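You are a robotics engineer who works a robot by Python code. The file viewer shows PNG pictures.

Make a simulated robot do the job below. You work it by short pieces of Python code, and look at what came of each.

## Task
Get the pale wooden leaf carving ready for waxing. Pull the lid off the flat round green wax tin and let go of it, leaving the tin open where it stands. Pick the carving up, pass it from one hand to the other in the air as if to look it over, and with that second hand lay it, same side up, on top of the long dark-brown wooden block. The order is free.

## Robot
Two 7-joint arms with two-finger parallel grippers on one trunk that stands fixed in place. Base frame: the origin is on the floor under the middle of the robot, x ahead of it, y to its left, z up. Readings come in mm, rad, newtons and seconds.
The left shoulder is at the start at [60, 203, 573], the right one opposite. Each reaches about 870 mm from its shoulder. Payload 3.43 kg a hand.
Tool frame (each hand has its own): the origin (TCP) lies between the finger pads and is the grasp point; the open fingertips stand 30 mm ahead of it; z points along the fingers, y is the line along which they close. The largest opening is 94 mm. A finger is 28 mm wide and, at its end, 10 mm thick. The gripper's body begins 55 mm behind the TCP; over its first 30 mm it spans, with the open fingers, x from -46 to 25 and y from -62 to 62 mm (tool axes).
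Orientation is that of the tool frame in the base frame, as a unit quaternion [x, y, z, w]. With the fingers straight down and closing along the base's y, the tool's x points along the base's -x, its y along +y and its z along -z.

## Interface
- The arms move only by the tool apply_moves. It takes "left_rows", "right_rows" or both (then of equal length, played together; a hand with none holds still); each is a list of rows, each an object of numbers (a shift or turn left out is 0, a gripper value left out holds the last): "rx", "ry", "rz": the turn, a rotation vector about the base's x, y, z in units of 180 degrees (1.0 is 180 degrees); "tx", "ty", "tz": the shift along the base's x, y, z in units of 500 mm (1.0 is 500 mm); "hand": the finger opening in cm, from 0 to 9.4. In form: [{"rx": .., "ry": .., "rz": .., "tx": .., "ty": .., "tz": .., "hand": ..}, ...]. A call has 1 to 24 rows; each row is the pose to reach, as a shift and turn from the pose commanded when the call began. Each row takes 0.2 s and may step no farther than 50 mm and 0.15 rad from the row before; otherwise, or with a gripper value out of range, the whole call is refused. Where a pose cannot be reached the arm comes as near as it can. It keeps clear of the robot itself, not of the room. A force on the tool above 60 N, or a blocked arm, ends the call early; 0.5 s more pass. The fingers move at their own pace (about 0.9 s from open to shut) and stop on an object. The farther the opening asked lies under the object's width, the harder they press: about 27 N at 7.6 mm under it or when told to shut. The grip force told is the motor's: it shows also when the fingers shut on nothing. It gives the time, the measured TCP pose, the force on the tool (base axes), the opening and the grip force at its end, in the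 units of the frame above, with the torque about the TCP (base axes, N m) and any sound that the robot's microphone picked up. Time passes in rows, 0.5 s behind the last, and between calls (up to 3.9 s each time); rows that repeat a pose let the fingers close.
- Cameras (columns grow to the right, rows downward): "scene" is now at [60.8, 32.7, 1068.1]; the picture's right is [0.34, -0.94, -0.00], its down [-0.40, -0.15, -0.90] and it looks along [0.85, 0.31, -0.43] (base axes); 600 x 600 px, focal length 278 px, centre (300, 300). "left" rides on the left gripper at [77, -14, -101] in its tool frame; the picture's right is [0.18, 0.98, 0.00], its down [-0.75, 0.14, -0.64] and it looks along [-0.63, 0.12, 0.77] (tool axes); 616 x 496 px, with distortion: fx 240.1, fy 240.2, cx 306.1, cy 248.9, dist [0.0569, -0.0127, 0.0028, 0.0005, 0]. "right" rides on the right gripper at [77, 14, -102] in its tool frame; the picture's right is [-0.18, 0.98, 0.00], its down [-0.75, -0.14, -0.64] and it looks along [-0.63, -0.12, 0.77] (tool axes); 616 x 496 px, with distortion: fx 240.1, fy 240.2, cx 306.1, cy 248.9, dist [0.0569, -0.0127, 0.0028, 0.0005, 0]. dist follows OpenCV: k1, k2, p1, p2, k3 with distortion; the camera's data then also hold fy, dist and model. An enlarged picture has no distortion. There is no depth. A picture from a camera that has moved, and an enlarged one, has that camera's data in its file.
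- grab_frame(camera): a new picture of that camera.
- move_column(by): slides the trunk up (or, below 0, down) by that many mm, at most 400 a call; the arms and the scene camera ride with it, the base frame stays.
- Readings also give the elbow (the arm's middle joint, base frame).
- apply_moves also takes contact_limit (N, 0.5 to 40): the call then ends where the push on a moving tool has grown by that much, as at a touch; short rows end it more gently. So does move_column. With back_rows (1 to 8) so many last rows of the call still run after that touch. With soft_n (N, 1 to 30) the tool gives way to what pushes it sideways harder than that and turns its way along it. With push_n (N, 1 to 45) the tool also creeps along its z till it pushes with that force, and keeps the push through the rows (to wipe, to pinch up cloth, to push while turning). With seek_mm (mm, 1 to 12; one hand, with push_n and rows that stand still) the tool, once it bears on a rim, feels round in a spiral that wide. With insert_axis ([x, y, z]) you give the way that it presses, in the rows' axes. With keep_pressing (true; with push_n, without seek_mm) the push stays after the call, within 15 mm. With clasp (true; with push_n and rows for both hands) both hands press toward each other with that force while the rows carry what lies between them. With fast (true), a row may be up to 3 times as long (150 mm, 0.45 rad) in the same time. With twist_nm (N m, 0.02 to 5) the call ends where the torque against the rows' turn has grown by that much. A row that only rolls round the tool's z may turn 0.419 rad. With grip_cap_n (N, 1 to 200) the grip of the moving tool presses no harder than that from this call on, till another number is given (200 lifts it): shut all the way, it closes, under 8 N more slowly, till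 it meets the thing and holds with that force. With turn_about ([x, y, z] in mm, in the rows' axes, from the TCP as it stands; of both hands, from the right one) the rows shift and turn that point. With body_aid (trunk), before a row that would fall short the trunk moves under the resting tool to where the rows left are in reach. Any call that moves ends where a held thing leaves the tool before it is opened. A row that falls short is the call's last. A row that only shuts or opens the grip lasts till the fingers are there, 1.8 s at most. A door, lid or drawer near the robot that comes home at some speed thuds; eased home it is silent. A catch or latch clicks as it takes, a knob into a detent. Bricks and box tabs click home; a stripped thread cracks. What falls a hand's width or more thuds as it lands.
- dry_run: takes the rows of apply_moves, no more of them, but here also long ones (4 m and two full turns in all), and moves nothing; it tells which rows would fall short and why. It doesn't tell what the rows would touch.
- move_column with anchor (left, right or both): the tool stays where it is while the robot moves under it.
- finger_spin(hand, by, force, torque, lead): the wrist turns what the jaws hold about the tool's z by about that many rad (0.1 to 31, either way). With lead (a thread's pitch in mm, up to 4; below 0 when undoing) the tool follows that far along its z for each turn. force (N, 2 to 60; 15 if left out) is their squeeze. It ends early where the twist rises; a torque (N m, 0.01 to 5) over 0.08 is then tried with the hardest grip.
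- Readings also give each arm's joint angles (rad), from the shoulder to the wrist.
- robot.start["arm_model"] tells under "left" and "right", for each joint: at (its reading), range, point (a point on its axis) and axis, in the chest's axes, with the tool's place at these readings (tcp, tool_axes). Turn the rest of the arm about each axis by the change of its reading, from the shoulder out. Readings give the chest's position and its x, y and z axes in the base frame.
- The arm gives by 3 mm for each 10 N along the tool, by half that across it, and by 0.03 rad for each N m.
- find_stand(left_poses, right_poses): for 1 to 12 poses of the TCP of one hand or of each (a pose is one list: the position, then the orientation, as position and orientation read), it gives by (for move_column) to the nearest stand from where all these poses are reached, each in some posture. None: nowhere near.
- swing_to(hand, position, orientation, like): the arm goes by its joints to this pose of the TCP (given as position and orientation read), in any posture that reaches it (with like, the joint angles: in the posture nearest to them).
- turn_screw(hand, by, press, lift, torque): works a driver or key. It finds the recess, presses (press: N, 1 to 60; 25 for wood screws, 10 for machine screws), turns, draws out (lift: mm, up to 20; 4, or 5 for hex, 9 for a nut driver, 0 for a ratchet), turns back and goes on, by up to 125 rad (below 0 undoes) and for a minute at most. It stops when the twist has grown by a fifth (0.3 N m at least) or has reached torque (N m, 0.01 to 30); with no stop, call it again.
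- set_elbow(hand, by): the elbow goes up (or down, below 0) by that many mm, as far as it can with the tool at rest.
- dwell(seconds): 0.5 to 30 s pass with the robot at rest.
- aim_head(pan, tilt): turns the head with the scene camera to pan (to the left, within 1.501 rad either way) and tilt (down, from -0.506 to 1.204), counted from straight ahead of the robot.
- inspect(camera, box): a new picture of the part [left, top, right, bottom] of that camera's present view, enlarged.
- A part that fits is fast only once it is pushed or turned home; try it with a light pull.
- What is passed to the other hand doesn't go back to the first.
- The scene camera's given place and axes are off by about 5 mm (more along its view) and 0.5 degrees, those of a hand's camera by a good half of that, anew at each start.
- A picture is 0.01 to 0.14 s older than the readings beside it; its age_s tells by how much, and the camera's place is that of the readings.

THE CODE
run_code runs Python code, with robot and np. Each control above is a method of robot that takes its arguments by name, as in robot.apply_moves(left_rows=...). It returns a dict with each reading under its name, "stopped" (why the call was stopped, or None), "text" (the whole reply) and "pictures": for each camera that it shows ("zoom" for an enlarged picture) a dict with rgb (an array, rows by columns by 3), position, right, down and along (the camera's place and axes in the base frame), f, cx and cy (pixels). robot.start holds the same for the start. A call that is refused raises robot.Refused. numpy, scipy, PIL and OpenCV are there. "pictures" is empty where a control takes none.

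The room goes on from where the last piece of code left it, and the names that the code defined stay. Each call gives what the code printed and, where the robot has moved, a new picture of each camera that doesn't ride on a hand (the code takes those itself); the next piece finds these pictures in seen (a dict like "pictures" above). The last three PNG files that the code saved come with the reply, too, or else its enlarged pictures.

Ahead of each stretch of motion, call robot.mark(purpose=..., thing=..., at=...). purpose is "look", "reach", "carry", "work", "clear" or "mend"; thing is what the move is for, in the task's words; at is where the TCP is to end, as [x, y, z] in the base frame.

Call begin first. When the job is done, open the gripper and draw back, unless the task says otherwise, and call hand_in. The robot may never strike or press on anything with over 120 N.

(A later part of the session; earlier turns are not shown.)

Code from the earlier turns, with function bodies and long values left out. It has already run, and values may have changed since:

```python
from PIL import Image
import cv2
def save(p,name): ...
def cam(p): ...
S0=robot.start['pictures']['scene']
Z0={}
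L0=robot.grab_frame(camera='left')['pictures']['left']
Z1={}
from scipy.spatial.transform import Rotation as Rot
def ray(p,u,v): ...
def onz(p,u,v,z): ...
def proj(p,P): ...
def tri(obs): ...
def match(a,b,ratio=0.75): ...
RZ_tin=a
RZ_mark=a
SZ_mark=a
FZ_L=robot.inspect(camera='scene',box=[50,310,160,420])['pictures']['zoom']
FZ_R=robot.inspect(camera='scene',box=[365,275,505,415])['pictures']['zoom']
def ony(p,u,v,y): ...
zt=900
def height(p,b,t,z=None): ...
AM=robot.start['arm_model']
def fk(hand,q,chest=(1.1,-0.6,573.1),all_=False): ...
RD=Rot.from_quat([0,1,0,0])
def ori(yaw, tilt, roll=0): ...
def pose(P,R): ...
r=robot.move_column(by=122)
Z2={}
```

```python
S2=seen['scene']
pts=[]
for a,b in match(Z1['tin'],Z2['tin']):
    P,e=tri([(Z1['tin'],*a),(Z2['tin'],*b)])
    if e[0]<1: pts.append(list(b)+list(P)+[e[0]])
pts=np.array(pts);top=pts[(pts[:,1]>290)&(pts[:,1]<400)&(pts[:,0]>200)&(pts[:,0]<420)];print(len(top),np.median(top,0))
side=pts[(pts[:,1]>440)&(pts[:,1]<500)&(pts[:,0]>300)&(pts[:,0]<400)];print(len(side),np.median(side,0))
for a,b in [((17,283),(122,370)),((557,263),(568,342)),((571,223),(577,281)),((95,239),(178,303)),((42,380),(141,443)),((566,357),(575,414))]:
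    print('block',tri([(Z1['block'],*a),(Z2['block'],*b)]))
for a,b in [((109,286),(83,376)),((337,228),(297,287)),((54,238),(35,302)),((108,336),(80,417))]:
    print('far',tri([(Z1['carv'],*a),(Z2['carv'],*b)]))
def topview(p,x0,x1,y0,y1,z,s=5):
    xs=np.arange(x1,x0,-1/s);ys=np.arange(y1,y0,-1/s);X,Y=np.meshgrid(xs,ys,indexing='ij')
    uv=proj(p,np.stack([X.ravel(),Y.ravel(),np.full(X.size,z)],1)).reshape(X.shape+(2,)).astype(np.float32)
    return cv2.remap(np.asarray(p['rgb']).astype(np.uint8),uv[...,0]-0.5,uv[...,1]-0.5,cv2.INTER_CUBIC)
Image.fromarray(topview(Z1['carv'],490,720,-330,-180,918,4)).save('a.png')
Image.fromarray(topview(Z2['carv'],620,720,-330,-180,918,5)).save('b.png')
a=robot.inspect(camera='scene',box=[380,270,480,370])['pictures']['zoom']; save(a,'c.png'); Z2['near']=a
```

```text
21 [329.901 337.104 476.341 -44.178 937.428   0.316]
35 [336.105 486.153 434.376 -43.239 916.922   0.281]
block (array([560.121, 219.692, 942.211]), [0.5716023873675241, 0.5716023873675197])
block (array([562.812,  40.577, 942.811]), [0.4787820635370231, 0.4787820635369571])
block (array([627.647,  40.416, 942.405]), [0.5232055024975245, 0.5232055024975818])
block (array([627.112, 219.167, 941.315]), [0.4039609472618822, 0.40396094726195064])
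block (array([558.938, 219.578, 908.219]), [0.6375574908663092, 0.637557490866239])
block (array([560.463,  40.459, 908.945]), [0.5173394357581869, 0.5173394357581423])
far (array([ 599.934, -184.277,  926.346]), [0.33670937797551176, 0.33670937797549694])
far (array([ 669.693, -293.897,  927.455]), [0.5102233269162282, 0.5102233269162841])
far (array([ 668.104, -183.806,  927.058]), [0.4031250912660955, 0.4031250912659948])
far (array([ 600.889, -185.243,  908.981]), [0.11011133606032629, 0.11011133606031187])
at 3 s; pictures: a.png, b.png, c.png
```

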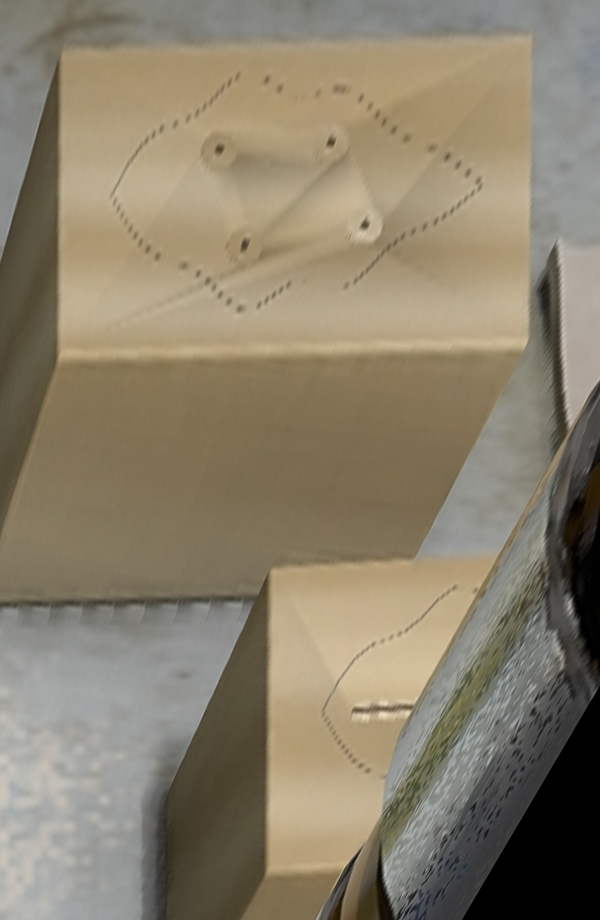

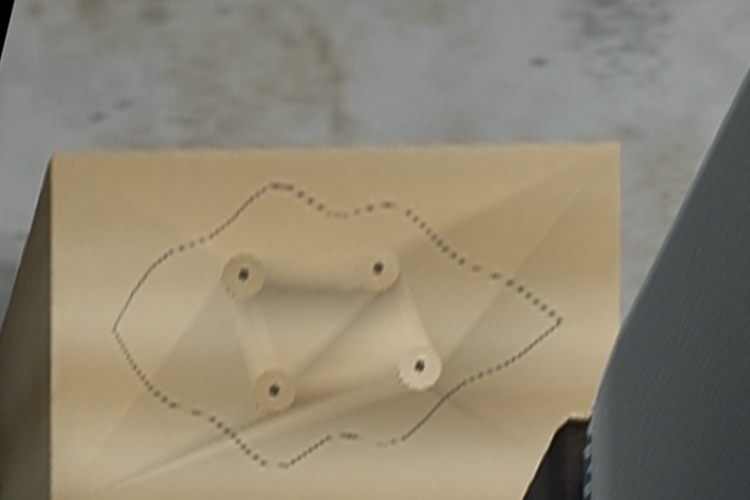

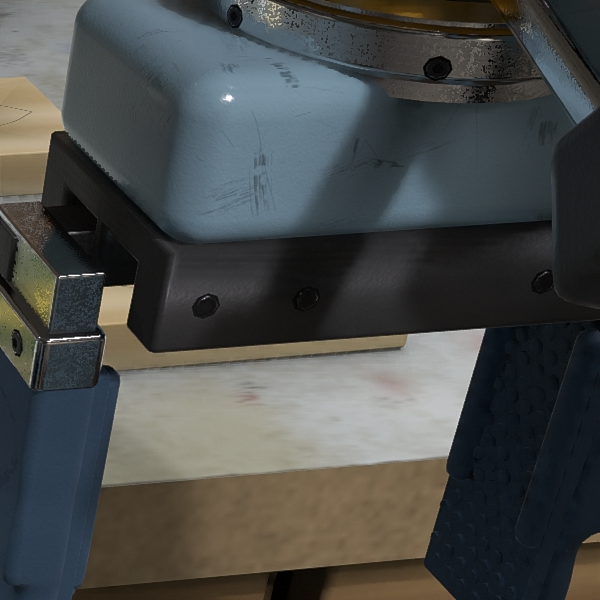

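```python
a=robot.inspect(camera='scene',box=[0,240,190,430])['pictures']['zoom']; save(a,'a.png'); Z2['left']=a
a=robot.inspect(camera='scene',box=[460,220,600,360])['pictures']['zoom']; save(a,'b.png'); Z2['right']=a
L2=robot.grab_frame(camera='left')['pictures']['left']; R2=robot.grab_frame(camera='right')['pictures']['right']
Image.fromarray(np.hstack([np.asarray(L2['rgb'])[::-1,::-1],np.asarray(R2['rgb'])[::-1,::-1]]).astype(np.uint8)).save('c.png')
```

```text
at 3 s; pictures: a.png, b.png, c.png
```

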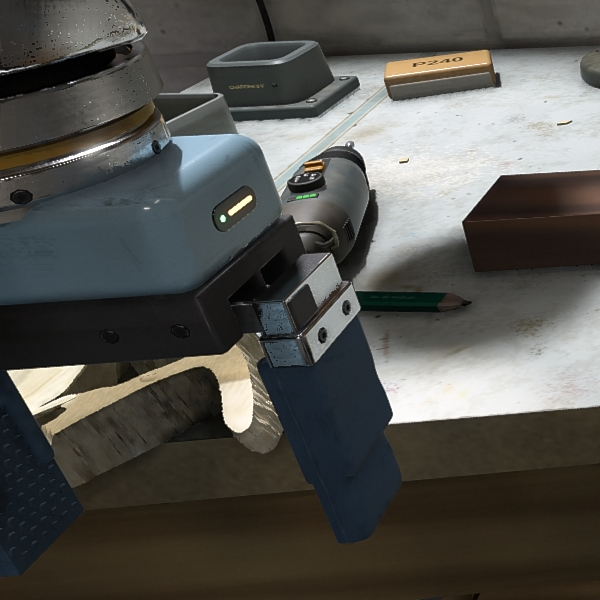

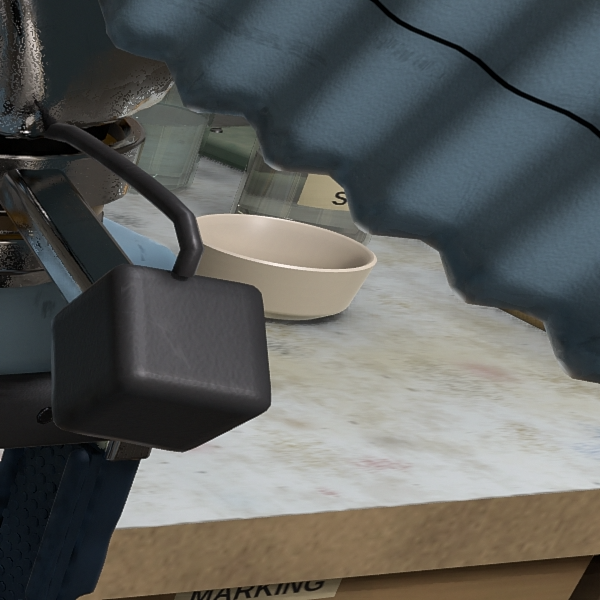

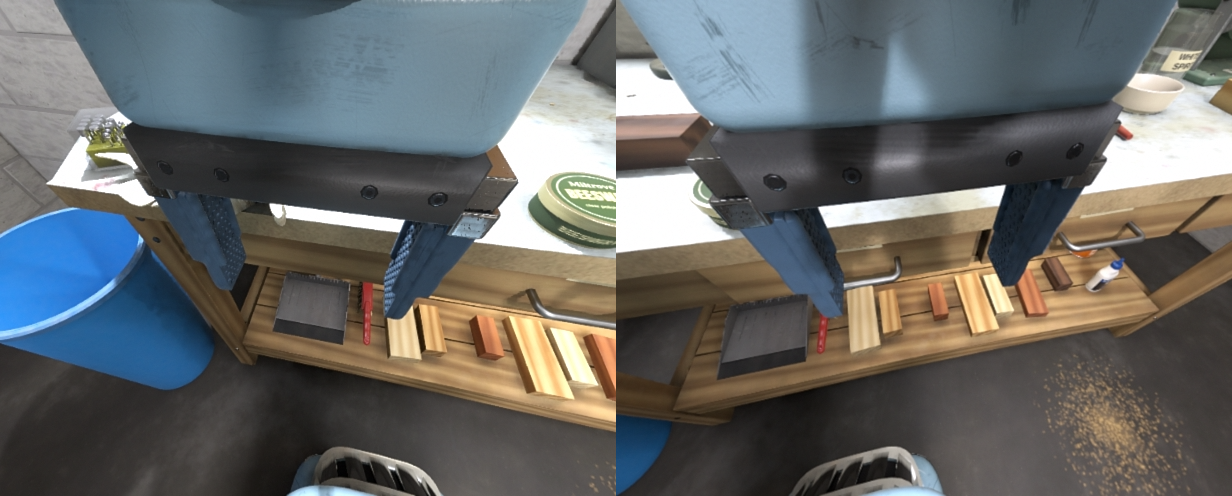

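```python
def flip(p,name): Image.fromarray(np.asarray(p['rgb'])[::-1,::-1].astype(np.uint8)).save(name)
a=robot.inspect(camera='scene',box=[0,320,100,420])['pictures']['zoom']; save(a,'a.png'); Z2['leaf']=a
a=robot.inspect(camera='left',box=[430,280,570,393])['pictures']['zoom']; save(a,'b.png'); LZ2_leaf=a
a=robot.inspect(camera='left',box=[0,235,120,332])['pictures']['zoom']; save(a,'c.png'); LZ2_tin=a
```

```text
at 3 s; pictures: a.png, b.png, c.png
```

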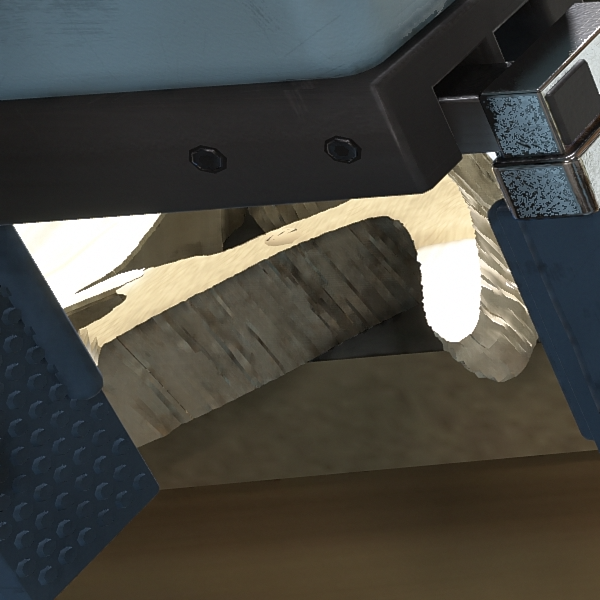

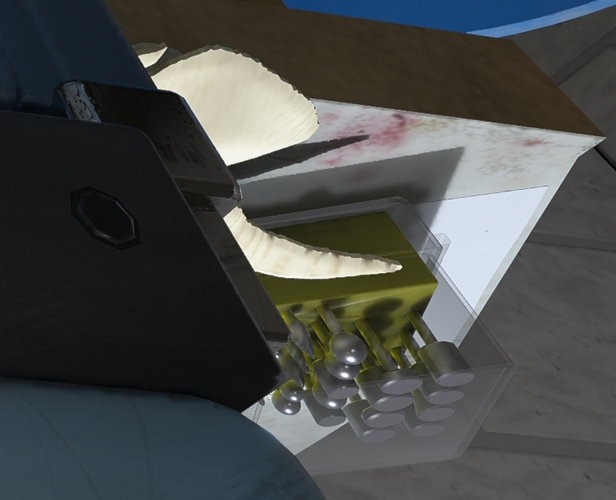

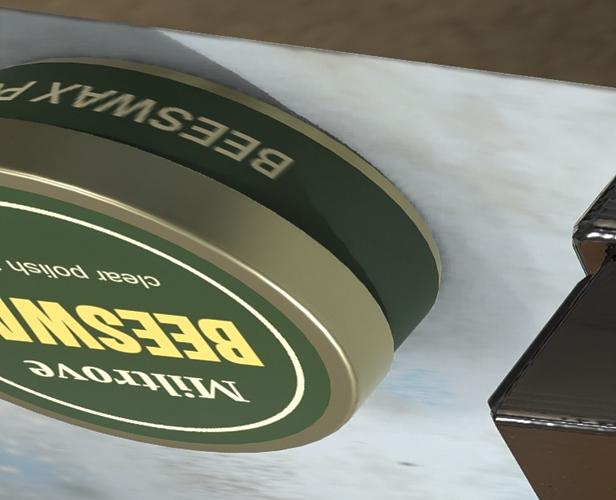

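```python
def zoom(c,box): return robot.inspect(camera=c,box=[int(round(b)) for b in box])['pictures']['zoom']
SZ_sh=zoom('scene',[130,380,350,600]); save(SZ_sh,'a.png')
LZ_sh=zoom('left',[160,110,350,263]); save(LZ_sh,'b.png')
RZ_sh=zoom('right',[320,100,530,269]); save(RZ_sh,'c.png')
```

```text
at 3 s; pictures: a.png, b.png, c.png
```

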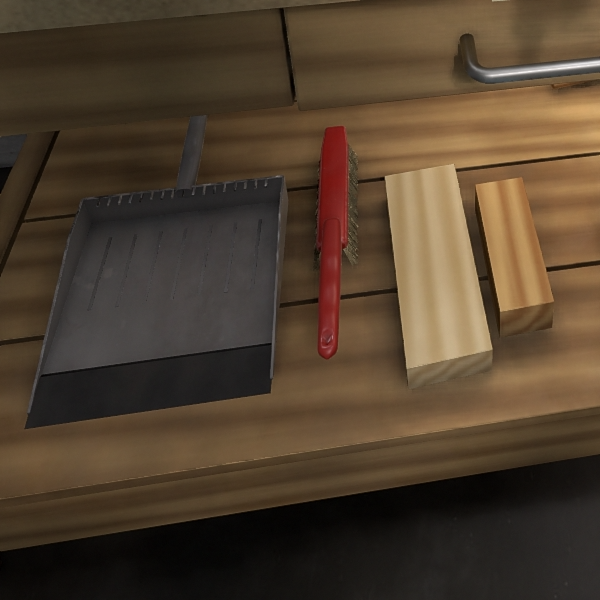

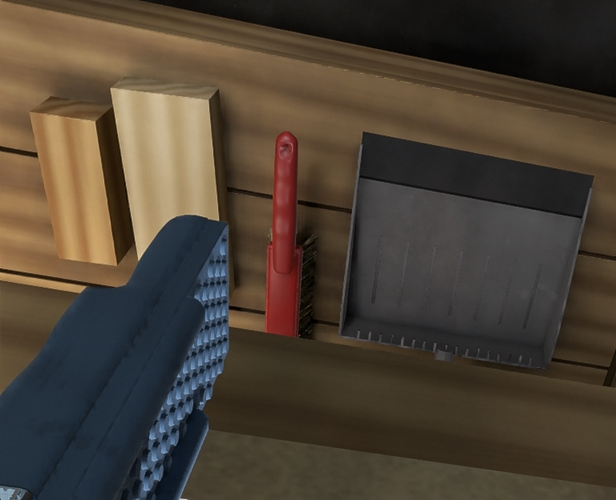

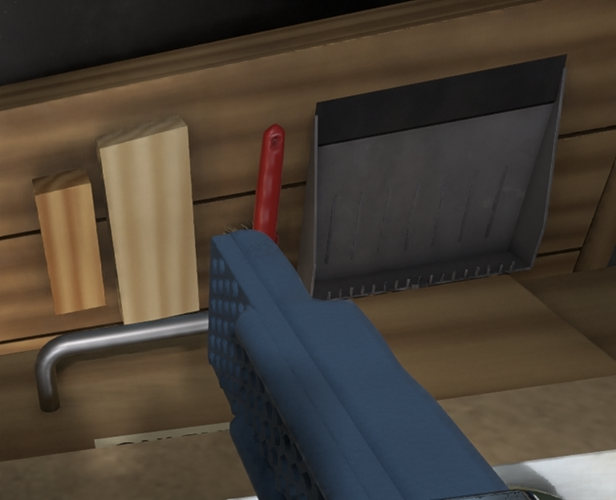

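```python
from scipy.optimize import least_squares
def corr(p,e):
    Rm=np.stack([p['right'],p['down'],p['along']],1).astype(float)
    U,_,Vt=np.linalg.svd(Rm);Rm=U@Vt
    q=dict(p);q['position']=np.array(p['position'])+Rm@e[3:6]
    Rn=Rm@Rot.from_rotvec(e[:3]).as_matrix();q['right'],q['down'],q['along']=Rn[:,0],Rn[:,1],Rn[:,2];return q
def rmatch(pa,za,pb,zb,box,s=6,ratio=0.8):
    A=topview(pa,*box,za,s);B=topview(pb,*box,zb,s)
    ms=match({'rgb':A},{'rgb':B},ratio)
    if len(ms)<5: return []
    a=np.array([m[0] for m in ms]);b=np.array([m[1] for m in ms])
    H,inl=cv2.estimateAffine2D(a,b,ransacReprojThreshold=2.5)
    out=[]
    for x,y,k in zip(a,b,inl.ravel()):
        if k: out.append((proj(pa,[box[1]-x[1]/s,box[3]-x[0]/s,za])[0],proj(pb,[box[1]-y[1]/s,box[3]-y[0]/s,zb])[0]))
    return out
T=[]  # (pic,cam,poseid,u,v)
for s_,l_,r_ in [((25,428),(594,175),(567,55)),((271,393),(363,131),(317,102)),((406,370),(209,99),(187,126)),((492,349),(111,88),(100,148)),((553,301),(30,112),(35,195)),((522,177),(58,258),(56,315)),((475,184),(117,265),(105,305))]:
    T.append([(SZ_sh,0,'s2',*s_),(LZ_sh,1,'l2',*l_),(RZ_sh,2,'r2',*r_)])
T.append([(Z1['tin'],0,'s1',372,362),(Z2['tin'],0,'s2',376,479),(RZ_tin,2,'r1',493,237)])
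T.append([(Z1['tin'],0,'s1',322,369),(Z2['tin'],0,'s2',331,487),(RZ_tin,2,'r1',597,228),(LZ2_tin,1,'l2',50,94)])
T.append([(SZ_mark,0,'s1',440,273),(RZ_mark,2,'r1',105,260)])
box=(420,550,-105,20)
for (pa,ca,ia,za),(pb,cb,ib,zb) in [((Z2['tin'],0,'s2',937),(LZ2_tin,1,'l2',930)),((Z2['tin'],0,'s2',937),(Z1['tin'],0,'s1',937)),((Z1['tin'],0,'s1',937),(Z0['tin'],0,'s0',937))]:
    ms=rmatch(pa,za,pb,zb,box);print(len(ms))
    for a,b in ms[::max(1,len(ms)//8)]: T.append([(pa,ca,ia,*a),(pb,cb,ib,*b)])
for a,b in [((17,283),(122,370)),((557,263),(568,342)),((571,223),(577,281)),((95,239),(178,303)),((42,380),(141,443)),((566,357),(575,414))]: T.append([(Z1['block'],0,'s1',*a),(Z2['block'],0,'s2',*b)])
for c,a,b in [((260,308),(109,286),(83,376)),((170,237),(54,238),(35,302)),((238,367),(108,336),(80,417))]: T.append([(Z0['carv'],0,'s0',*c),(Z1['carv'],0,'s1',*a),(Z2['carv'],0,'s2',*b)])
ids=['s0','s1','s2','l2','r1','r2']
sig=np.concatenate([[.006,.006,.006,4,4,10],[.004,.004,.004,2,2,5]*2]+[[.0012]*3+[.5]*3]*len(ids))
def res(x,show=False):
    e=(x*sig).reshape(-1,6);out=[]
    for t in T:
        ob=[(corr(p,e[c]+e[3+ids.index(i)]),u,v) for p,c,i,u,v in t]
        P,_=tri(ob);rr=np.concatenate([proj(p,P)[0]-(u,v) for p,u,v in ob]);out+=list(rr)
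        if show: print([q[2] for q in t],P,np.round(np.abs(rr).max(),1))
    return np.concatenate([out,x])
sol=least_squares(res,np.zeros(len(sig)),loss='soft_l1',f_scale=2,max_nfev=15)
E=(sol.x*sig).reshape(-1,6);print(E);_=res(sol.x,True)
```

```text
147
145
149
[[-0.007  0.001  0.006  7.078 -0.815  9.967]
 [-0.003 -0.001 -0.003  2.322  1.291 -3.107]
 [ 0.001 -0.003 -0.002 -0.181 -2.429 -1.529]
 [-0.     0.001 -0.     0.155  0.007 -0.148]
 [-0.    -0.     0.    -0.137 -0.019  0.159]
 [-0.    -0.     0.     0.065 -0.001  0.012]
 [-0.    -0.    -0.     0.127  0.077 -0.03 ]
 [ 0.     0.     0.     0.06  -0.099 -0.092]
 [ 0.    -0.    -0.    -0.071 -0.031  0.077]]
['s2', 'l2', 'r2'] [512.502 364.955 286.308] 0.2
['s2', 'l2', 'r2'] [514.26  129.05  281.563] 0.7
['s2', 'l2', 'r2'] [501.137 -10.487 315.649] 0.7
['s2', 'l2', 'r2'] [507.454 -98.636 316.798] 0.6
['s2', 'l2', 'r2'] [ 540.031 -170.388  326.176] 0.4
['s2', 'l2', 'r2'] [ 685.424 -164.371  329.915] 0.4
['s2', 'l2', 'r2'] [ 683.933 -105.964  328.021] 0.9
['s1', 's2', 'r1'] [441.833 -62.195 911.137] 0.8
['s1', 's2', 'r1', 'l2'] [440.642 -49.987 910.754] 1.0
['s1', 'r1'] [ 465.644 -556.664  823.801] 0.1
['s2', 'l2'] [488.723 -23.077 930.067] 0.4
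['s2', 'l2'] [502.233 -30.058 930.088] 0.1
['s2', 'l2'] [486.124 -34.002 930.085] 0.2
['s2', 'l2'] [497.609 -37.221 930.095] 0.1
['s2', 'l2'] [483.401 -40.198 930.114] 0.2
['s2', 'l2'] [493.272 -42.349 930.072] 0.3
['s2', 'l2'] [467.171 -48.169 930.112] 0.0
['s2', 'l2'] [500.158 -52.326 930.164] 0.0
['s2', 'l2'] [500.292 -65.23  930.197] 0.1
['s2', 's1'] [448.73  -21.059 931.199] 0.0
['s2', 's1'] [481.842 -28.426 931.45 ] 0.1
['s2', 's1'] [476.4   -34.347 931.455] 0.0
['s2', 's1'] [484.04  -40.125 931.439] 0.0
['s2', 's1'] [495.238 -43.407 931.581] 0.0
['s2', 's1'] [482.505 -48.395 931.473] 0.1
['s2', 's1'] [480.662 -55.186 931.447] 0.4
['s2', 's1'] [479.269 -63.94  931.505] 0.1
['s2', 's1'] [484.48  -72.039 931.569] 0.1
['s1', 's0'] [484.095 -23.187 930.668] 0.0
['s1', 's0'] [497.989 -30.094 930.828] 0.1
['s1', 's0'] [468.045 -34.034 930.165] 0.1
['s1', 's0'] [485.3   -40.105 931.055] 0.1
['s1', 's0'] [482.804 -42.744 930.812] 0.0
['s1', 's0'] [484.693 -48.565 930.775] 0.0
['s1', 's0'] [465.74  -57.519 930.943] 0.2
['s1', 's0'] [481.427 -64.193 930.819] 0.1
['s1', 's0'] [489.098 -69.979 930.792] 0.1
['s1', 's2'] [567.477 210.707 936.868] 0.1
['s1', 's2'] [568.836  31.746 936.581] 0.2
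['s1', 's2'] [633.614  31.375 935.698] 0.3
['s1', 's2'] [634.342 209.946 935.526] 0.4
['s1', 's2'] [565.915 210.739 902.999] 0.3
['s1', 's2'] [566.01   31.822 902.94 ] 0.3
['s0', 's1', 's2'] [ 604.881 -192.508  918.464] 0.5
['s0', 's1', 's2'] [ 671.906 -192.02   919.147] 0.6
['s0', 's1', 's2'] [ 605.516 -193.205  901.317] 1.2
at 3 s; pictures: none, as the robot has not moved
```

```python
CS=lambda p:corr(p,E[0]);CL=lambda p:corr(p,E[1]);CR=lambda p:corr(p,E[2])
for uv in [(370,378),(427,438)]: print('R outer finger',ony(CS(FZ_R),*uv,-250.8)-[321.3,-203.8,856.9])
print('R inner finger',ony(CS(FZ_R),106,473,-156.8)-[321.3,-203.8,856.9])
print('L inner finger',ony(CS(FZ_L),312,549,154.8)-[321.1,201.8,859.9])
print('L outer finger',ony(CS(Z2['leaf']),160,488,250.5)-[321.6,203.5,981.1])
print('Lcam tip',onz(CL(LZ_sh),228,224,951.1)-[321.6,203.5,981.1],onz(CL(LZ_sh),229,352,951.1)-[321.6,203.5,981.1])
print('Rcam tip',onz(CR(RZ_sh),211,238,948.8)-[321.3,-203.1,978.8],onz(CR(RZ_sh),209,362,948.8)-[321.3,-203.1,978.8])
LZ_f2=zoom('left',[340,180,460,277]);RZ_f2=zoom('right',[170,190,290,287])
Image.fromarray(np.hstack([LZ_f2['rgb'],RZ_f2['rgb']]).astype(np.uint8)).save('a.png')
def circ(c,r,z,n=120): 
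    a=np.linspace(0,2*np.pi,n);return np.stack([c[0]+r*np.cos(a),c[1]+r*np.sin(a),np.full(n,z)],1)
def draw(p,curves,k=2,dots=True):
    im=cv2.resize(np.asarray(p['rgb']).astype(np.uint8),None,fx=k,fy=k,interpolation=cv2.INTER_CUBIC)
    cols=[(255,0,0),(0,255,255),(255,0,255),(0,0,255),(255,128,0),(0,255,0)]
    for i,c in enumerate(curves):
        uv=proj(p,c)*k
        if dots:
            for q in uv: cv2.circle(im,(int(q[0]),int(q[1])),1,cols[i%6],-1)
        else: cv2.polylines(im,[uv.astype(np.int32)],False,cols[i%6],1,cv2.LINE_AA)
    return im
Z=CS(Z2['tin'])
for uv in [(161,350),(461,340),(309,271),(314,432)]: print(onz(Z,*uv,930))
print(height(Z,(314,519),(314,466),901),height(Z,(314,519),(314,432),901))
c=(481.5,-48)
Image.fromarray(draw(Z,[circ(c,43.5,930),circ(c,43.5,919),circ(c,41.5,901)])).save('b.png')
Image.fromarray(draw(CL(LZ2_tin),[circ(c,43.5,930),circ(c,43.5,919),circ(c,41.5,901)])).save('c.png')
```

```text
R outer finger [ 15.24  -47.    -30.128]
R outer finger [-11.444 -47.    -30.085]
R inner finger [ -9.073  47.    -33.88 ]
L inner finger [-14.497 -47.    -27.993]
L outer finger [ 12.536  47.    -29.512]
Lcam tip [-13.621 -45.528 -30.   ] [ 13.617 -45.545 -30.   ]
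Rcam tip [-13.178  50.386 -30.   ] [ 15.937  50.815 -30.   ]
[485.149  -5.998 930.   ]
[479.094 -91.764 930.   ]
[525.159 -51.792 930.   ]
[439.074 -45.779 930.   ]
(array([439.856, -45.162, 901.   ]), array([439.826, -45.575, 918.544])) (array([439.856, -45.162, 901.   ]), array([439.808, -45.832, 929.487]))
at 3 s; pictures: a.png, b.png, c.png
```

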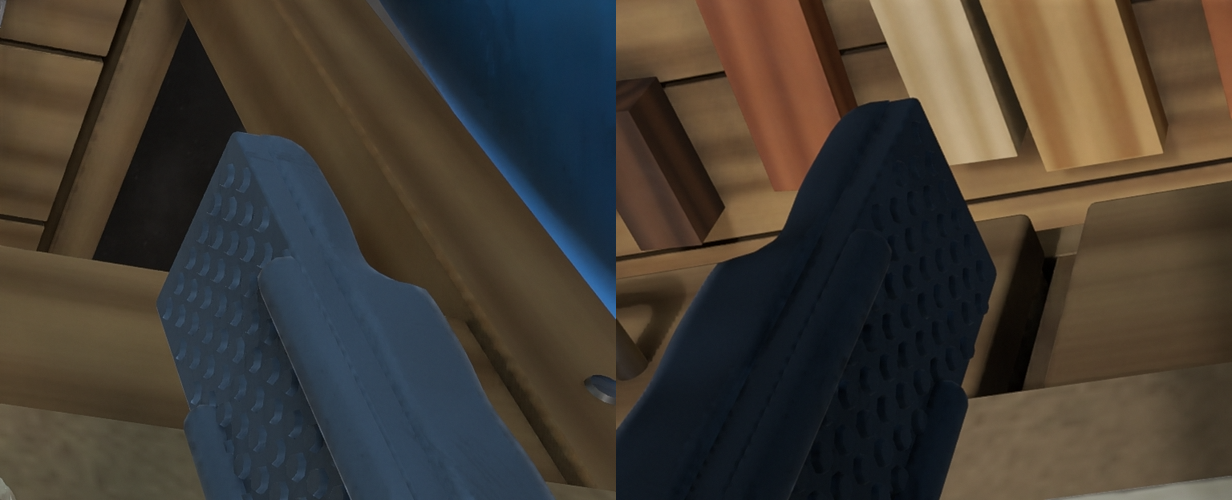

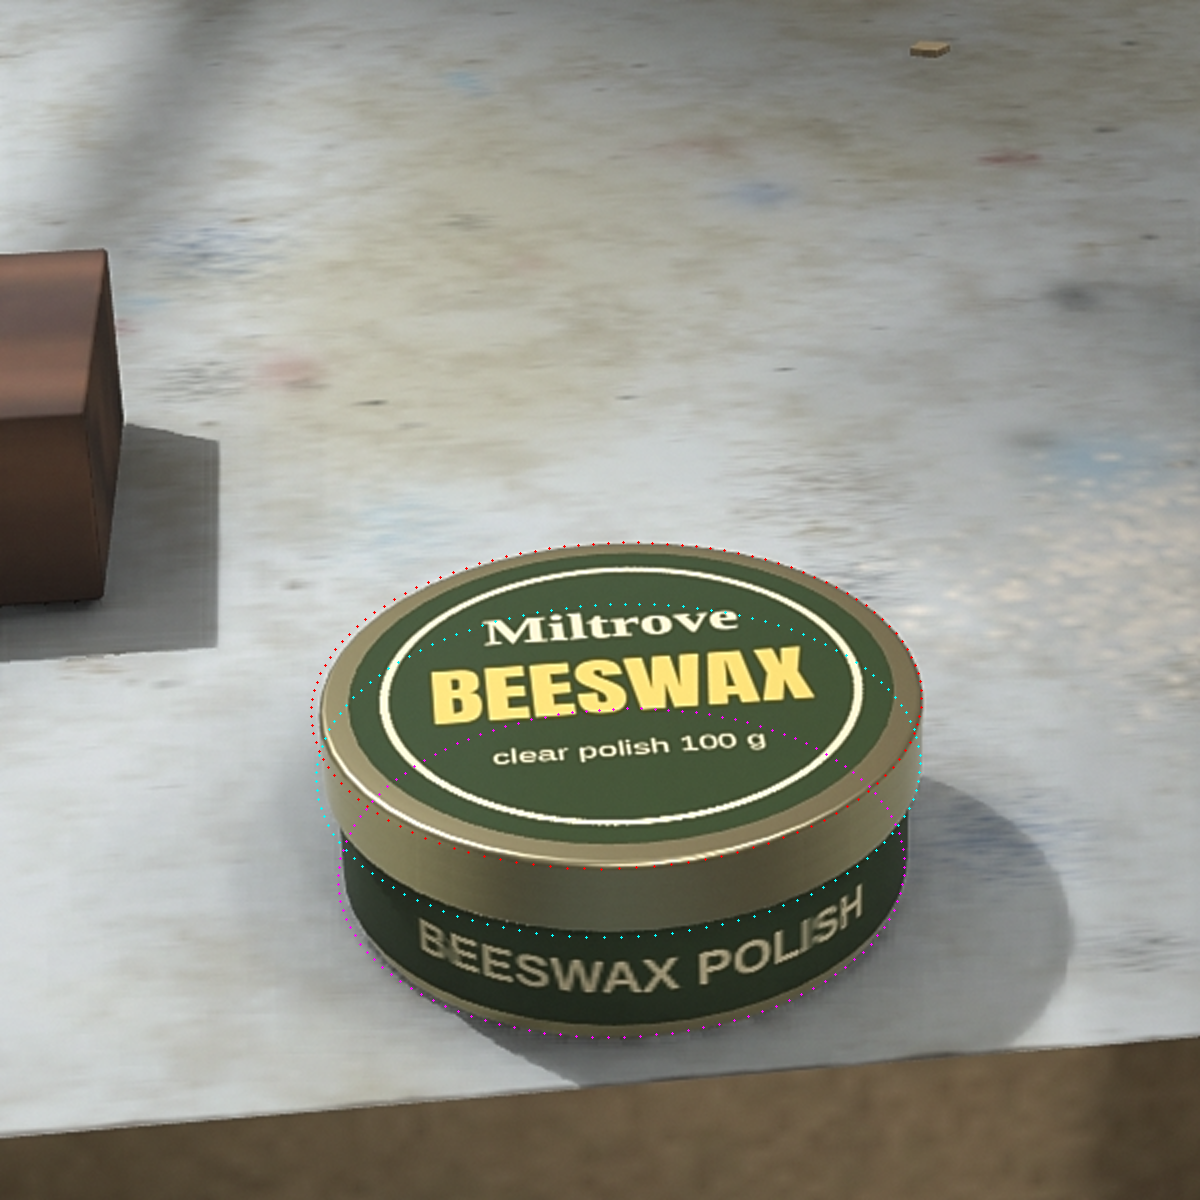

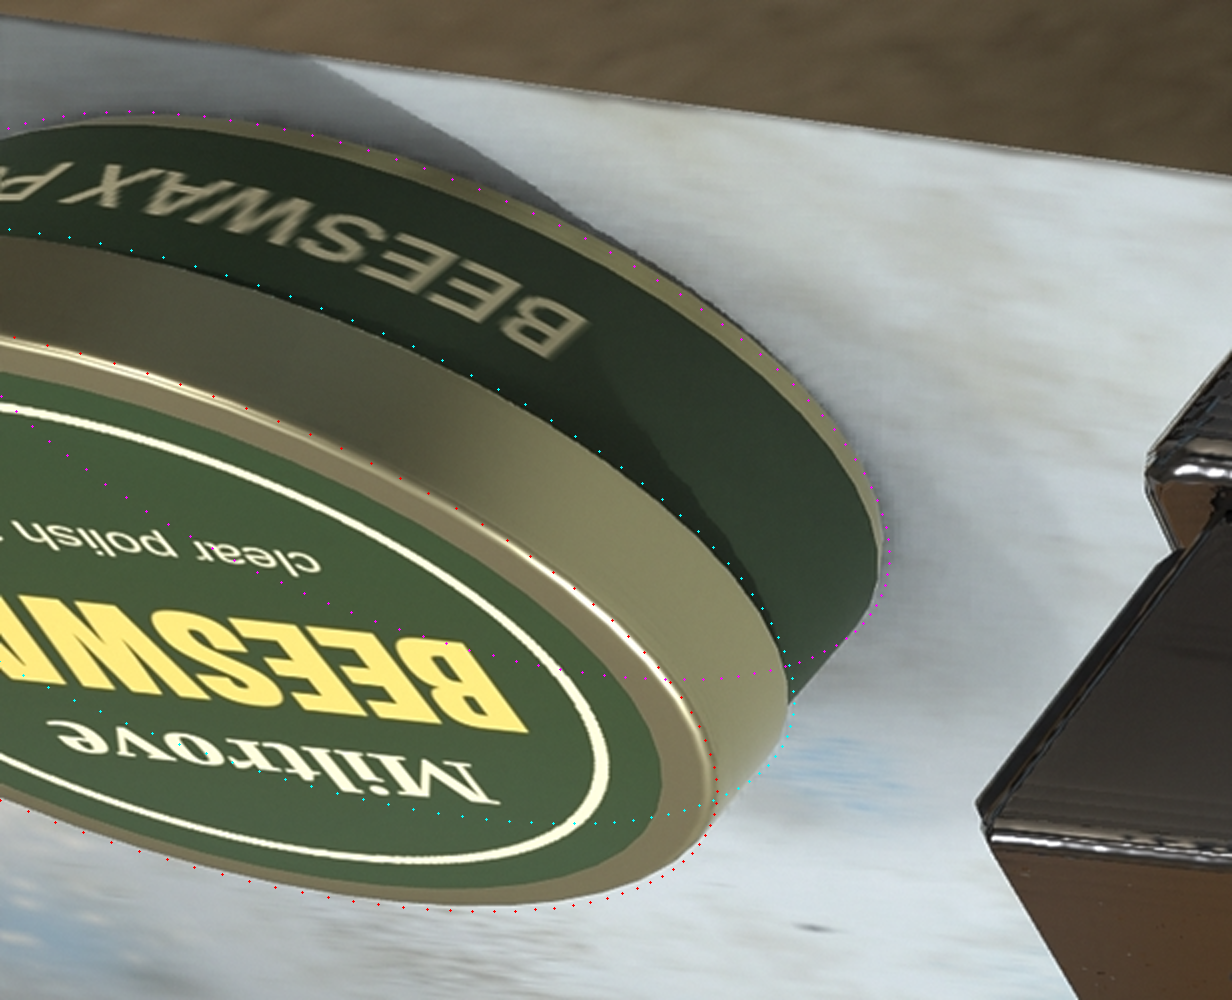

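```python
K=[] # known points: pic, cam, poseid, uv, tcp, (sx,sy), weight
tl2=np.array([321.6,203.5,981.1]);tr2=np.array([321.3,-203.1,978.8]);tr1=np.array([321.3,-203.8,856.9]);tl1=np.array([321.1,201.8,859.9])
K+=[(LZ_sh,1,'l2',(228,224),tl2,(-1,-1)),(LZ_sh,1,'l2',(229,352),tl2,(1,-1)),(LZ_f2,1,'l2',(233,132),tl2,(-1,1)),(LZ_f2,1,'l2',(157,303),tl2,(1,1))]
K+=[(RZ_sh,2,'r2',(211,238),tr2,(-1,1)),(RZ_sh,2,'r2',(209,362),tr2,(1,1)),(RZ_f2,2,'r2',(917-616,99),tr2,(-1,-1)),(RZ_f2,2,'r2',(997-616,271),tr2,(1,-1))]
K+=[(FZ_R,0,'s1',(370,378),tr1,(1,-1)),(FZ_R,0,'s1',(427,438),tr1,(-1,-1)),(FZ_L,0,'s1',(312,549),tl1,(-1,-1)),(Z2['leaf'],0,'s2',(160,488),tl2,(1,1)),(Z2['near'],0,'s2',(425,566),tr2,(1,-1))]
def res2(x,show=False):
    r=res(x[:-3],False);e=(x[:-3]*sig).reshape(-1,6);w=13.5+.5*x[-3];h=47.3+.5*x[-2];l=30+.5*x[-1];out=[]
    for p,c,i,uv,t,(sx,sy) in K:
        d=proj(corr(p,e[c]+e[3+ids.index(i)]),t+[sx*w,sy*h,-l])[0]-uv;out+=list(d*(0.7 if c else 0.3))
        if show: print(d)
    return np.concatenate([r,out,x[-3:]])
sol2=least_squares(res2,np.r_[sol.x,0,0,0],loss='soft_l1',f_scale=2,max_nfev=15)
E=(sol2.x[:-3]*sig).reshape(-1,6);print(E[:3],sol2.x[-3:]);_=res2(sol2.x,True)
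e=E
for t in T[7:14]+T[-9:]:
    print([q[2] for q in t],tri([(corr(p,e[c]+e[3+ids.index(i)]),u,v) for p,c,i,u,v in t])[0])
CH=np.array([1.0,0.5,694.1])
def ik(hand,P,R,q0,w=0.5):
    rg=np.array(AM[hand]['range']);Rm=R.as_matrix();P=np.array(P)+[-1.5,0,2.5]
    def f(q):
        p,r=fk(hand,q,CH);return np.r_[p-P,300*Rot.from_matrix(r@Rm.T).as_rotvec(),w*(q-q0)]
    s=least_squares(f,np.clip(q0,rg[:,0]+.02,rg[:,1]-.02),bounds=(rg[:,0]+.01,rg[:,1]-.01),max_nfev=60)
    return s.x,np.linalg.norm(s.fun[:6])
Q0={'left':np.array(r['left_joint angles']),'right':np.array(r['right_joint angles'])}
for h,sg in (('right',1),('left',-1)):
  for yaw in (20,50,70,90):
    for tilt in (15,25,35):
        R=ori(sg*yaw,tilt);P=np.array([482,-49,945])-R.apply([9,0,30])
        q,e_=ik(h,P,R,Q0[h]);print(h,sg*yaw,tilt,round(e_,1),q,fk(h,q,CH,True)[2][3].round())
```

```text
[[-0.009 -0.002  0.008 10.497 -1.06   9.757]
 [-0.004  0.004 -0.    -0.081  1.289 -4.409]
 [ 0.001 -0.002 -0.    -1.879 -2.898  1.19 ]] [-0.04   0.266 -0.042]
[-0.465 -0.282]
[-0.481 -2.173]
[0.76  0.506]
[-0.617  0.687]
[-0.038  1.216]
[-1.804 -4.404]
[ 1.16  -1.221]
[-0.339  2.03 ]
[-0.336  0.437]
[0.333 1.776]
[1.049 0.234]
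[-2.486 -1.769]
[-1.872 -4.231]
['s1', 's2', 'r1'] [442.412 -64.341 910.019]
['s1', 's2', 'r1', 'l2'] [441.211 -52.123 909.662]
['s1', 'r1'] [ 470.771 -565.069  818.723]
['s2', 'l2'] [489.179 -25.048 929.318]
['s2', 'l2'] [502.72  -32.024 929.306]
['s2', 'l2'] [486.601 -36.01  929.277]
['s2', 'l2'] [498.107 -39.216 929.274]
['s1', 's2'] [568.985 210.138 936.114]
['s1', 's2'] [570.463  30.173 935.367]
['s1', 's2'] [635.744  29.948 934.313]
['s1', 's2'] [636.389 209.582 934.595]
['s1', 's2'] [567.397 210.289 902.045]
['s1', 's2'] [567.591  30.348 901.553]
['s0', 's1', 's2'] [ 607.019 -195.036  916.444]
['s0', 's1', 's2'] [ 674.648 -194.525  916.891]
['s0', 's1', 's2'] [ 607.517 -195.652  899.268]
right 20 15 0.0 [-0.455  0.433  0.378  0.929 -0.523  1.786  0.29 ] [ 211. -221. 1005.]
right 20 25 0.0 [-0.386  0.279  0.421  1.182 -0.528  1.531  0.336] [ 172. -255. 1018.]
right 20 35 0.0 [-0.333  0.142  0.436  1.401 -0.539  1.28   0.373] [ 132. -279. 1024.]
right 50 15 0.0 [-0.361  0.454  0.469  0.884 -0.434  1.808 -0.226] [ 222. -229.  999.]
right 50 25 0.0 [-0.243  0.3    0.493  1.121 -0.321  1.545 -0.244] [ 184. -266. 1011.]
right 50 35 0.0 [-0.171  0.157  0.451  1.325 -0.175  1.288 -0.322] [ 142. -288. 1019.]
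right 70 15 0.0 [-0.325  0.505  0.528  0.803 -0.401  1.882 -0.565] [ 237. -226.  991.]
right 70 25 0.0 [-0.175  0.374  0.566  1.01  -0.242  1.654 -0.593] [ 208. -265. 1001.]
right 70 35 0.0 [-0.062  0.253  0.536  1.19  -0.043  1.441 -0.693] [ 175. -289. 1009.]
right 90 15 0.0 [-0.335  0.579  0.548  0.675 -0.385  1.997 -0.908] [ 256. -212.  980.]
right 90 25 0.0 [-0.161  0.494  0.645  0.838 -0.233  1.831 -0.9  ] [ 243. -252.  984.]
right 90 35 0.0 [-0.006  0.416  0.677  0.986 -0.044  1.67  -0.958] [ 225. -284.  988.]
left -20 15 0.0 [-0.65   0.694  0.45   0.609 -0.668  1.906  0.403] [245. 135. 979.]
left -20 25 0.0 [-0.53   0.511  0.561  0.978 -0.709  1.631  0.525] [ 218.  192. 1002.]
left -20 35 0.0 [-0.432  0.377  0.634  1.24  -0.765  1.392  0.619] [ 191.  230. 1014.]
left -50 15 0.0 [-0.577  0.702  0.545  0.586 -0.597  1.908 -0.094] [255. 146. 974.]
left -50 25 0.0 [-0.386  0.515  0.673  0.957 -0.541  1.597 -0.013] [231. 212. 995.]
left -50 35 0.0 [-0.222  0.37   0.745  1.215 -0.468  1.308 -0.007] [ 200.  256. 1006.]
left -70 15 0.0 [-0.582  0.763  0.563  0.453 -0.56   1.99  -0.457] [266. 132. 963.]
left -70 25 0.0 [-0.345  0.58   0.73   0.848 -0.459  1.68  -0.373] [250. 208. 983.]
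left -70 35 0.0 [-0.146  0.456  0.821  1.097 -0.334  1.412 -0.393] [228. 257. 992.]
left -90 15 8.3 [-0.722  0.753 -0.096  0.432 -0.004  1.997 -0.922] [258. 121. 966.]
left -90 25 0.0 [-0.382  0.695  0.748  0.634 -0.42   1.855 -0.726] [274. 182. 966.]
left -90 35 0.0 [-0.168  0.599  0.87   0.882 -0.283  1.624 -0.721] [265. 237. 971.]
at 3 s; pictures: none, as the robot has not moved
```

```python
LZ2_stem=zoom('left',[265,235,395,340]);save(LZ2_stem,'a.png')
im=np.asarray(S0['rgb']).astype(np.uint8)[215:305,115:235];Image.fromarray(cv2.resize(im,None,fx=7,fy=7,interpolation=cv2.INTER_CUBIC)).save('b.png')
im=np.asarray(L0['rgb']).astype(np.uint8)[396:496,496:616][::-1,::-1];Image.fromarray(cv2.resize(im,None,fx=6,fy=6,interpolation=cv2.INTER_CUBIC)).save('c.png')
Zl=CS(Z2['leaf'])
for uv in [(505,381),(135,447),(315,360),(418,298)]: print('bottom',uv,onz(Zl,*uv,900))
print(height(Zl,(505,381),(452,342),900),height(Zl,(160,437),(100,352),900),height(Zl,(418,298),(375,218),900))
print('edge',onz(Zl,440,351,900),onz(CS(Z2['tin']),0,570,900),onz(CS(Z2['tin']),600,518,900),onz(CL(LZ2_leaf),604,137,900))
print('bin',onz(CS(S0),130,505,0),height(CS(S0),(130,505),(75,348),0))
print('lamp head',tri([(CS(S0),263,14),(CS(S2),44,70)]))
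print('pencil tip',onz(CS(Z2['block']),135,488,904))
Z=CS(Z2['tin'])
for uv in [(161,350),(461,340),(309,271),(314,432)]: print(onz(Z,*uv,929.3))
for uv in [(314,322),(417,393)]: print('near plaque',onz(CS(Z1['carv']),*uv,917))
```

```text
bottom (505, 381) [416.906 251.198 900.   ]
bottom (135, 447) [405.111 324.204 900.   ]
bottom (315, 360) [430.89  301.914 900.   ]
bottom (418, 298) [452.298 290.662 900.   ]
(array([416.906, 251.198, 900.   ]), array([413.277, 255.617, 915.939])) (array([407.78 , 320.782, 900.   ]), array([406.877, 321.654, 926.536])) (array([452.298, 290.662, 900.   ]), array([451.799, 291.262, 926.034]))
edge [430.267 273.154 900.   ] [429.46   36.197 900.   ] [ 429.846 -124.25   900.   ] [431.359 549.262 900.   ]
bin [398.916 787.478   0.   ] (array([398.916, 787.478,   0.   ]), array([428.764, 773.273, 648.821]))
lamp head (array([ 728.899,  338.506, 1329.352]), [0.12992829168919767, 0.1299282916891472])
pencil tip [528.107 198.54  904.   ]
[484.804  -7.828 929.3  ]
[478.518 -93.664 929.3  ]
[524.605 -53.588 929.3  ]
[438.678 -47.751 929.3  ]
near plaque [ 555.724 -245.257  917.   ]
near plaque [ 485.978 -245.334  917.   ]
at 3 s; pictures: a.png, b.png, c.png
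```

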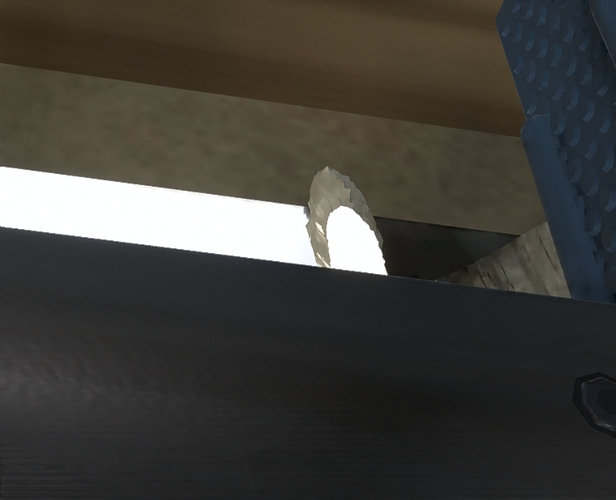

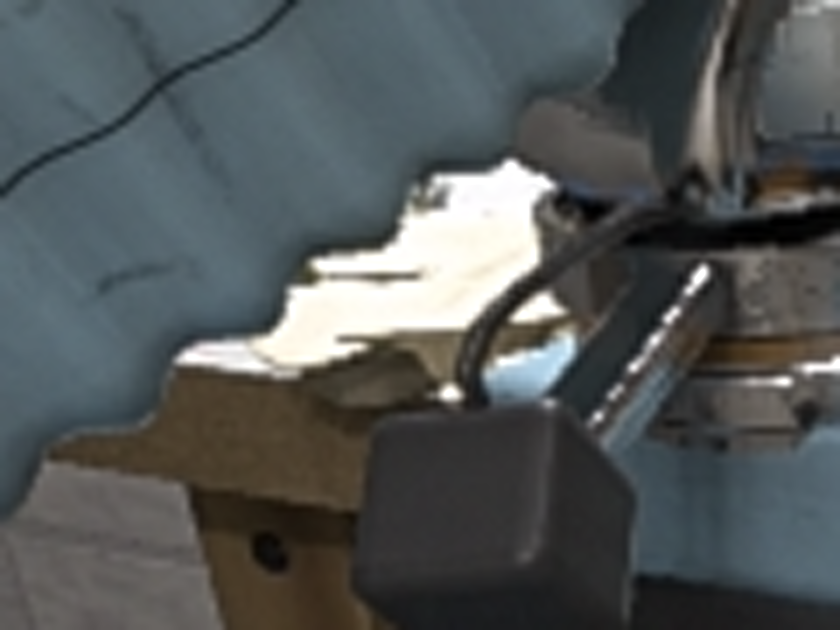

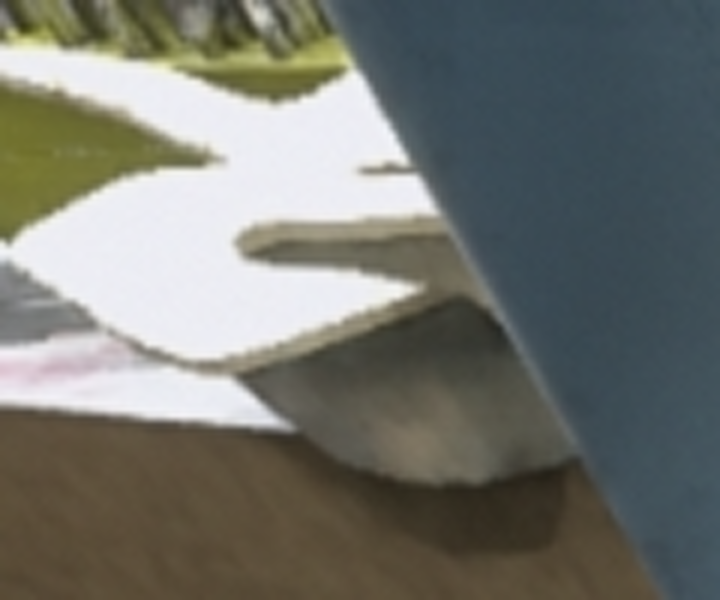

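```python
from scipy.spatial.transform import Slerp
from scipy.interpolate import PchipInterpolator
last=r
def cur(h,r=None):
    r=r or last; return np.array(r[h+'_position']),Rot.from_quat(r[h+'_orientation'])
def mkrows(h,wps,n,hand=None,ease=0.7,ts=None):
    P0,R0=cur(h)
    V=np.array([np.zeros(6)]+[np.r_[np.array(P)-P0,(R*R0.inv()).as_rotvec()] for P,R in wps])
    if ts is None:
        d=np.diff(V,axis=0);L=np.maximum(np.linalg.norm(d[:,:3],axis=1)/50,np.linalg.norm(d[:,3:],axis=1)/.15)+1e-6
        ts=np.r_[0,np.cumsum(L)]/L.sum()
    else: ts=np.r_[0,ts]
    f=PchipInterpolator(ts,V);rows=[]
    for i in range(1,n+1):
        u=i/n;s=(1-ease)*u+ease*(3*u*u-2*u**3);v=f(min(s,1))
        row=dict(tx=v[0]/500,ty=v[1]/500,tz=v[2]/500,rx=v[3]/np.pi,ry=v[4]/np.pi,rz=v[5]/np.pi)
        row={k:float(x) for k,x in row.items()}
        if hand is not None: row['hand']=hand
        rows.append(row)
    return rows
def show(r):
    print('t',r['time'],'stopped',r['stopped'],[ (k,v) for k,v in r.items() if 'sound' in k or 'heard' in k])
    for h in('left','right'): print(h,r[h+'_position'],r[h+'_orientation'],'F',r[h+'_wrist_force'],'M',r[h+'_moment'],'w',r[h+'_grip_width'],r[h+'_gripper_force'],'\n   q',r[h+'_joint angles'],'elb',r[h+'_elbow'])
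    print([l for l in r['text'].split('\n') if not l.startswith(('left_','right_','time','chest axes','trunk','head'))])
def go(**kw):
    global last
    last=robot.apply_moves(**kw);show(last);return last
TIN=np.array([481.8,-50.8]);RL=ori(90,25)
# lowest finger corner (tool x=+14,z=30) 5 mm behind the tangent line, at z=919.5
PL=np.array([TIN[0],TIN[1]-5,919.5])-RL.apply([14,0,30]);print(PL)
rr=mkrows('right',[(PL+[0,-8,28],RL)],17)
PW=np.array([335,345,1005]);RW=ori(15,45)
lr=mkrows('left',[(PW,RW)],17)
d=robot.dry_run(left_rows=lr,right_rows=rr);print(d['text'])
q,e_=ik('left',PW,RW,Q0['left']);print(q,e_,fk('left',q,CH,True)[2][3])
```

```text
[481.8   -55.79  952.606]
every row is in reach
[ 0.007 -0.53   0.169  1.715 -0.501  1.229  0.28 ] 0.001754160658321614 [-82.573 304.403 992.752]
at 3 s; pictures: scene
```

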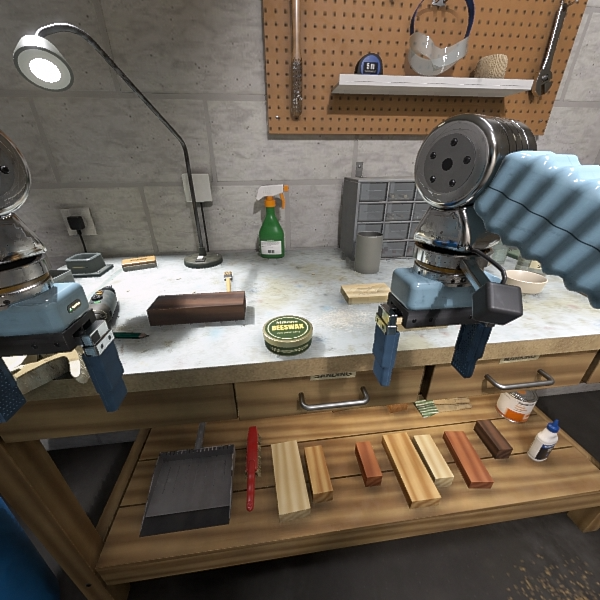

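```python
PRE=PL+[0,-8,32]
rr=mkrows('right',[(PRE,RL)],17)
robot.mark(purpose='reach',thing='lid of the green wax tin',at=[float(x) for x in PRE])
go(left_rows=lr,right_rows=rr)
robot.mark(purpose='look',thing='wax tin and leaf carving',at=[float(x) for x in PRE])
last=robot.aim_head(pan=0.3,tilt=0.6)
R3=robot.grab_frame(camera='right')['pictures']['right'];L3=robot.grab_frame(camera='left')['pictures']['left']
Image.fromarray(draw(CR(R3),[circ(TIN,43,929.3),circ(TIN,43,918.3),circ(TIN,41,900)])[::-1,::-1]).save('a.png');flip(L3,'b.png')
```

```text
t 7.8 stopped None []
left [335.4, 344.5, 1007.4] [-0.12, 0.916, 0.05, 0.379] F [-0.1, 1.2, 0.0] M [0.03, 0.02, 0.01] w 93.9 0.1 
   q [0.086, -0.536, 0.202, 1.707, -0.452, 1.215, 0.237] elb [-86.0, 291.8, 995.1]
right [479.9, -63.9, 987.7] [-0.69, 0.691, 0.154, 0.151] F [0.1, -0.5, -0.3] M [0.03, 0.02, -0.01] w 94.0 0.1 
   q [-0.244, 0.48, 0.475, 0.775, -0.152, 1.878, -0.953] elb [238.8, -245.7, 987.9]
["left joints allow a turn about the tool's z of: [3.665, -4.014]", "right joints allow a turn about the tool's z of: [4.189, -2.269]", 'chest position: [1.1, 1.6, 694.1]']
at 9 s; pictures: scene, a.png, b.png
```

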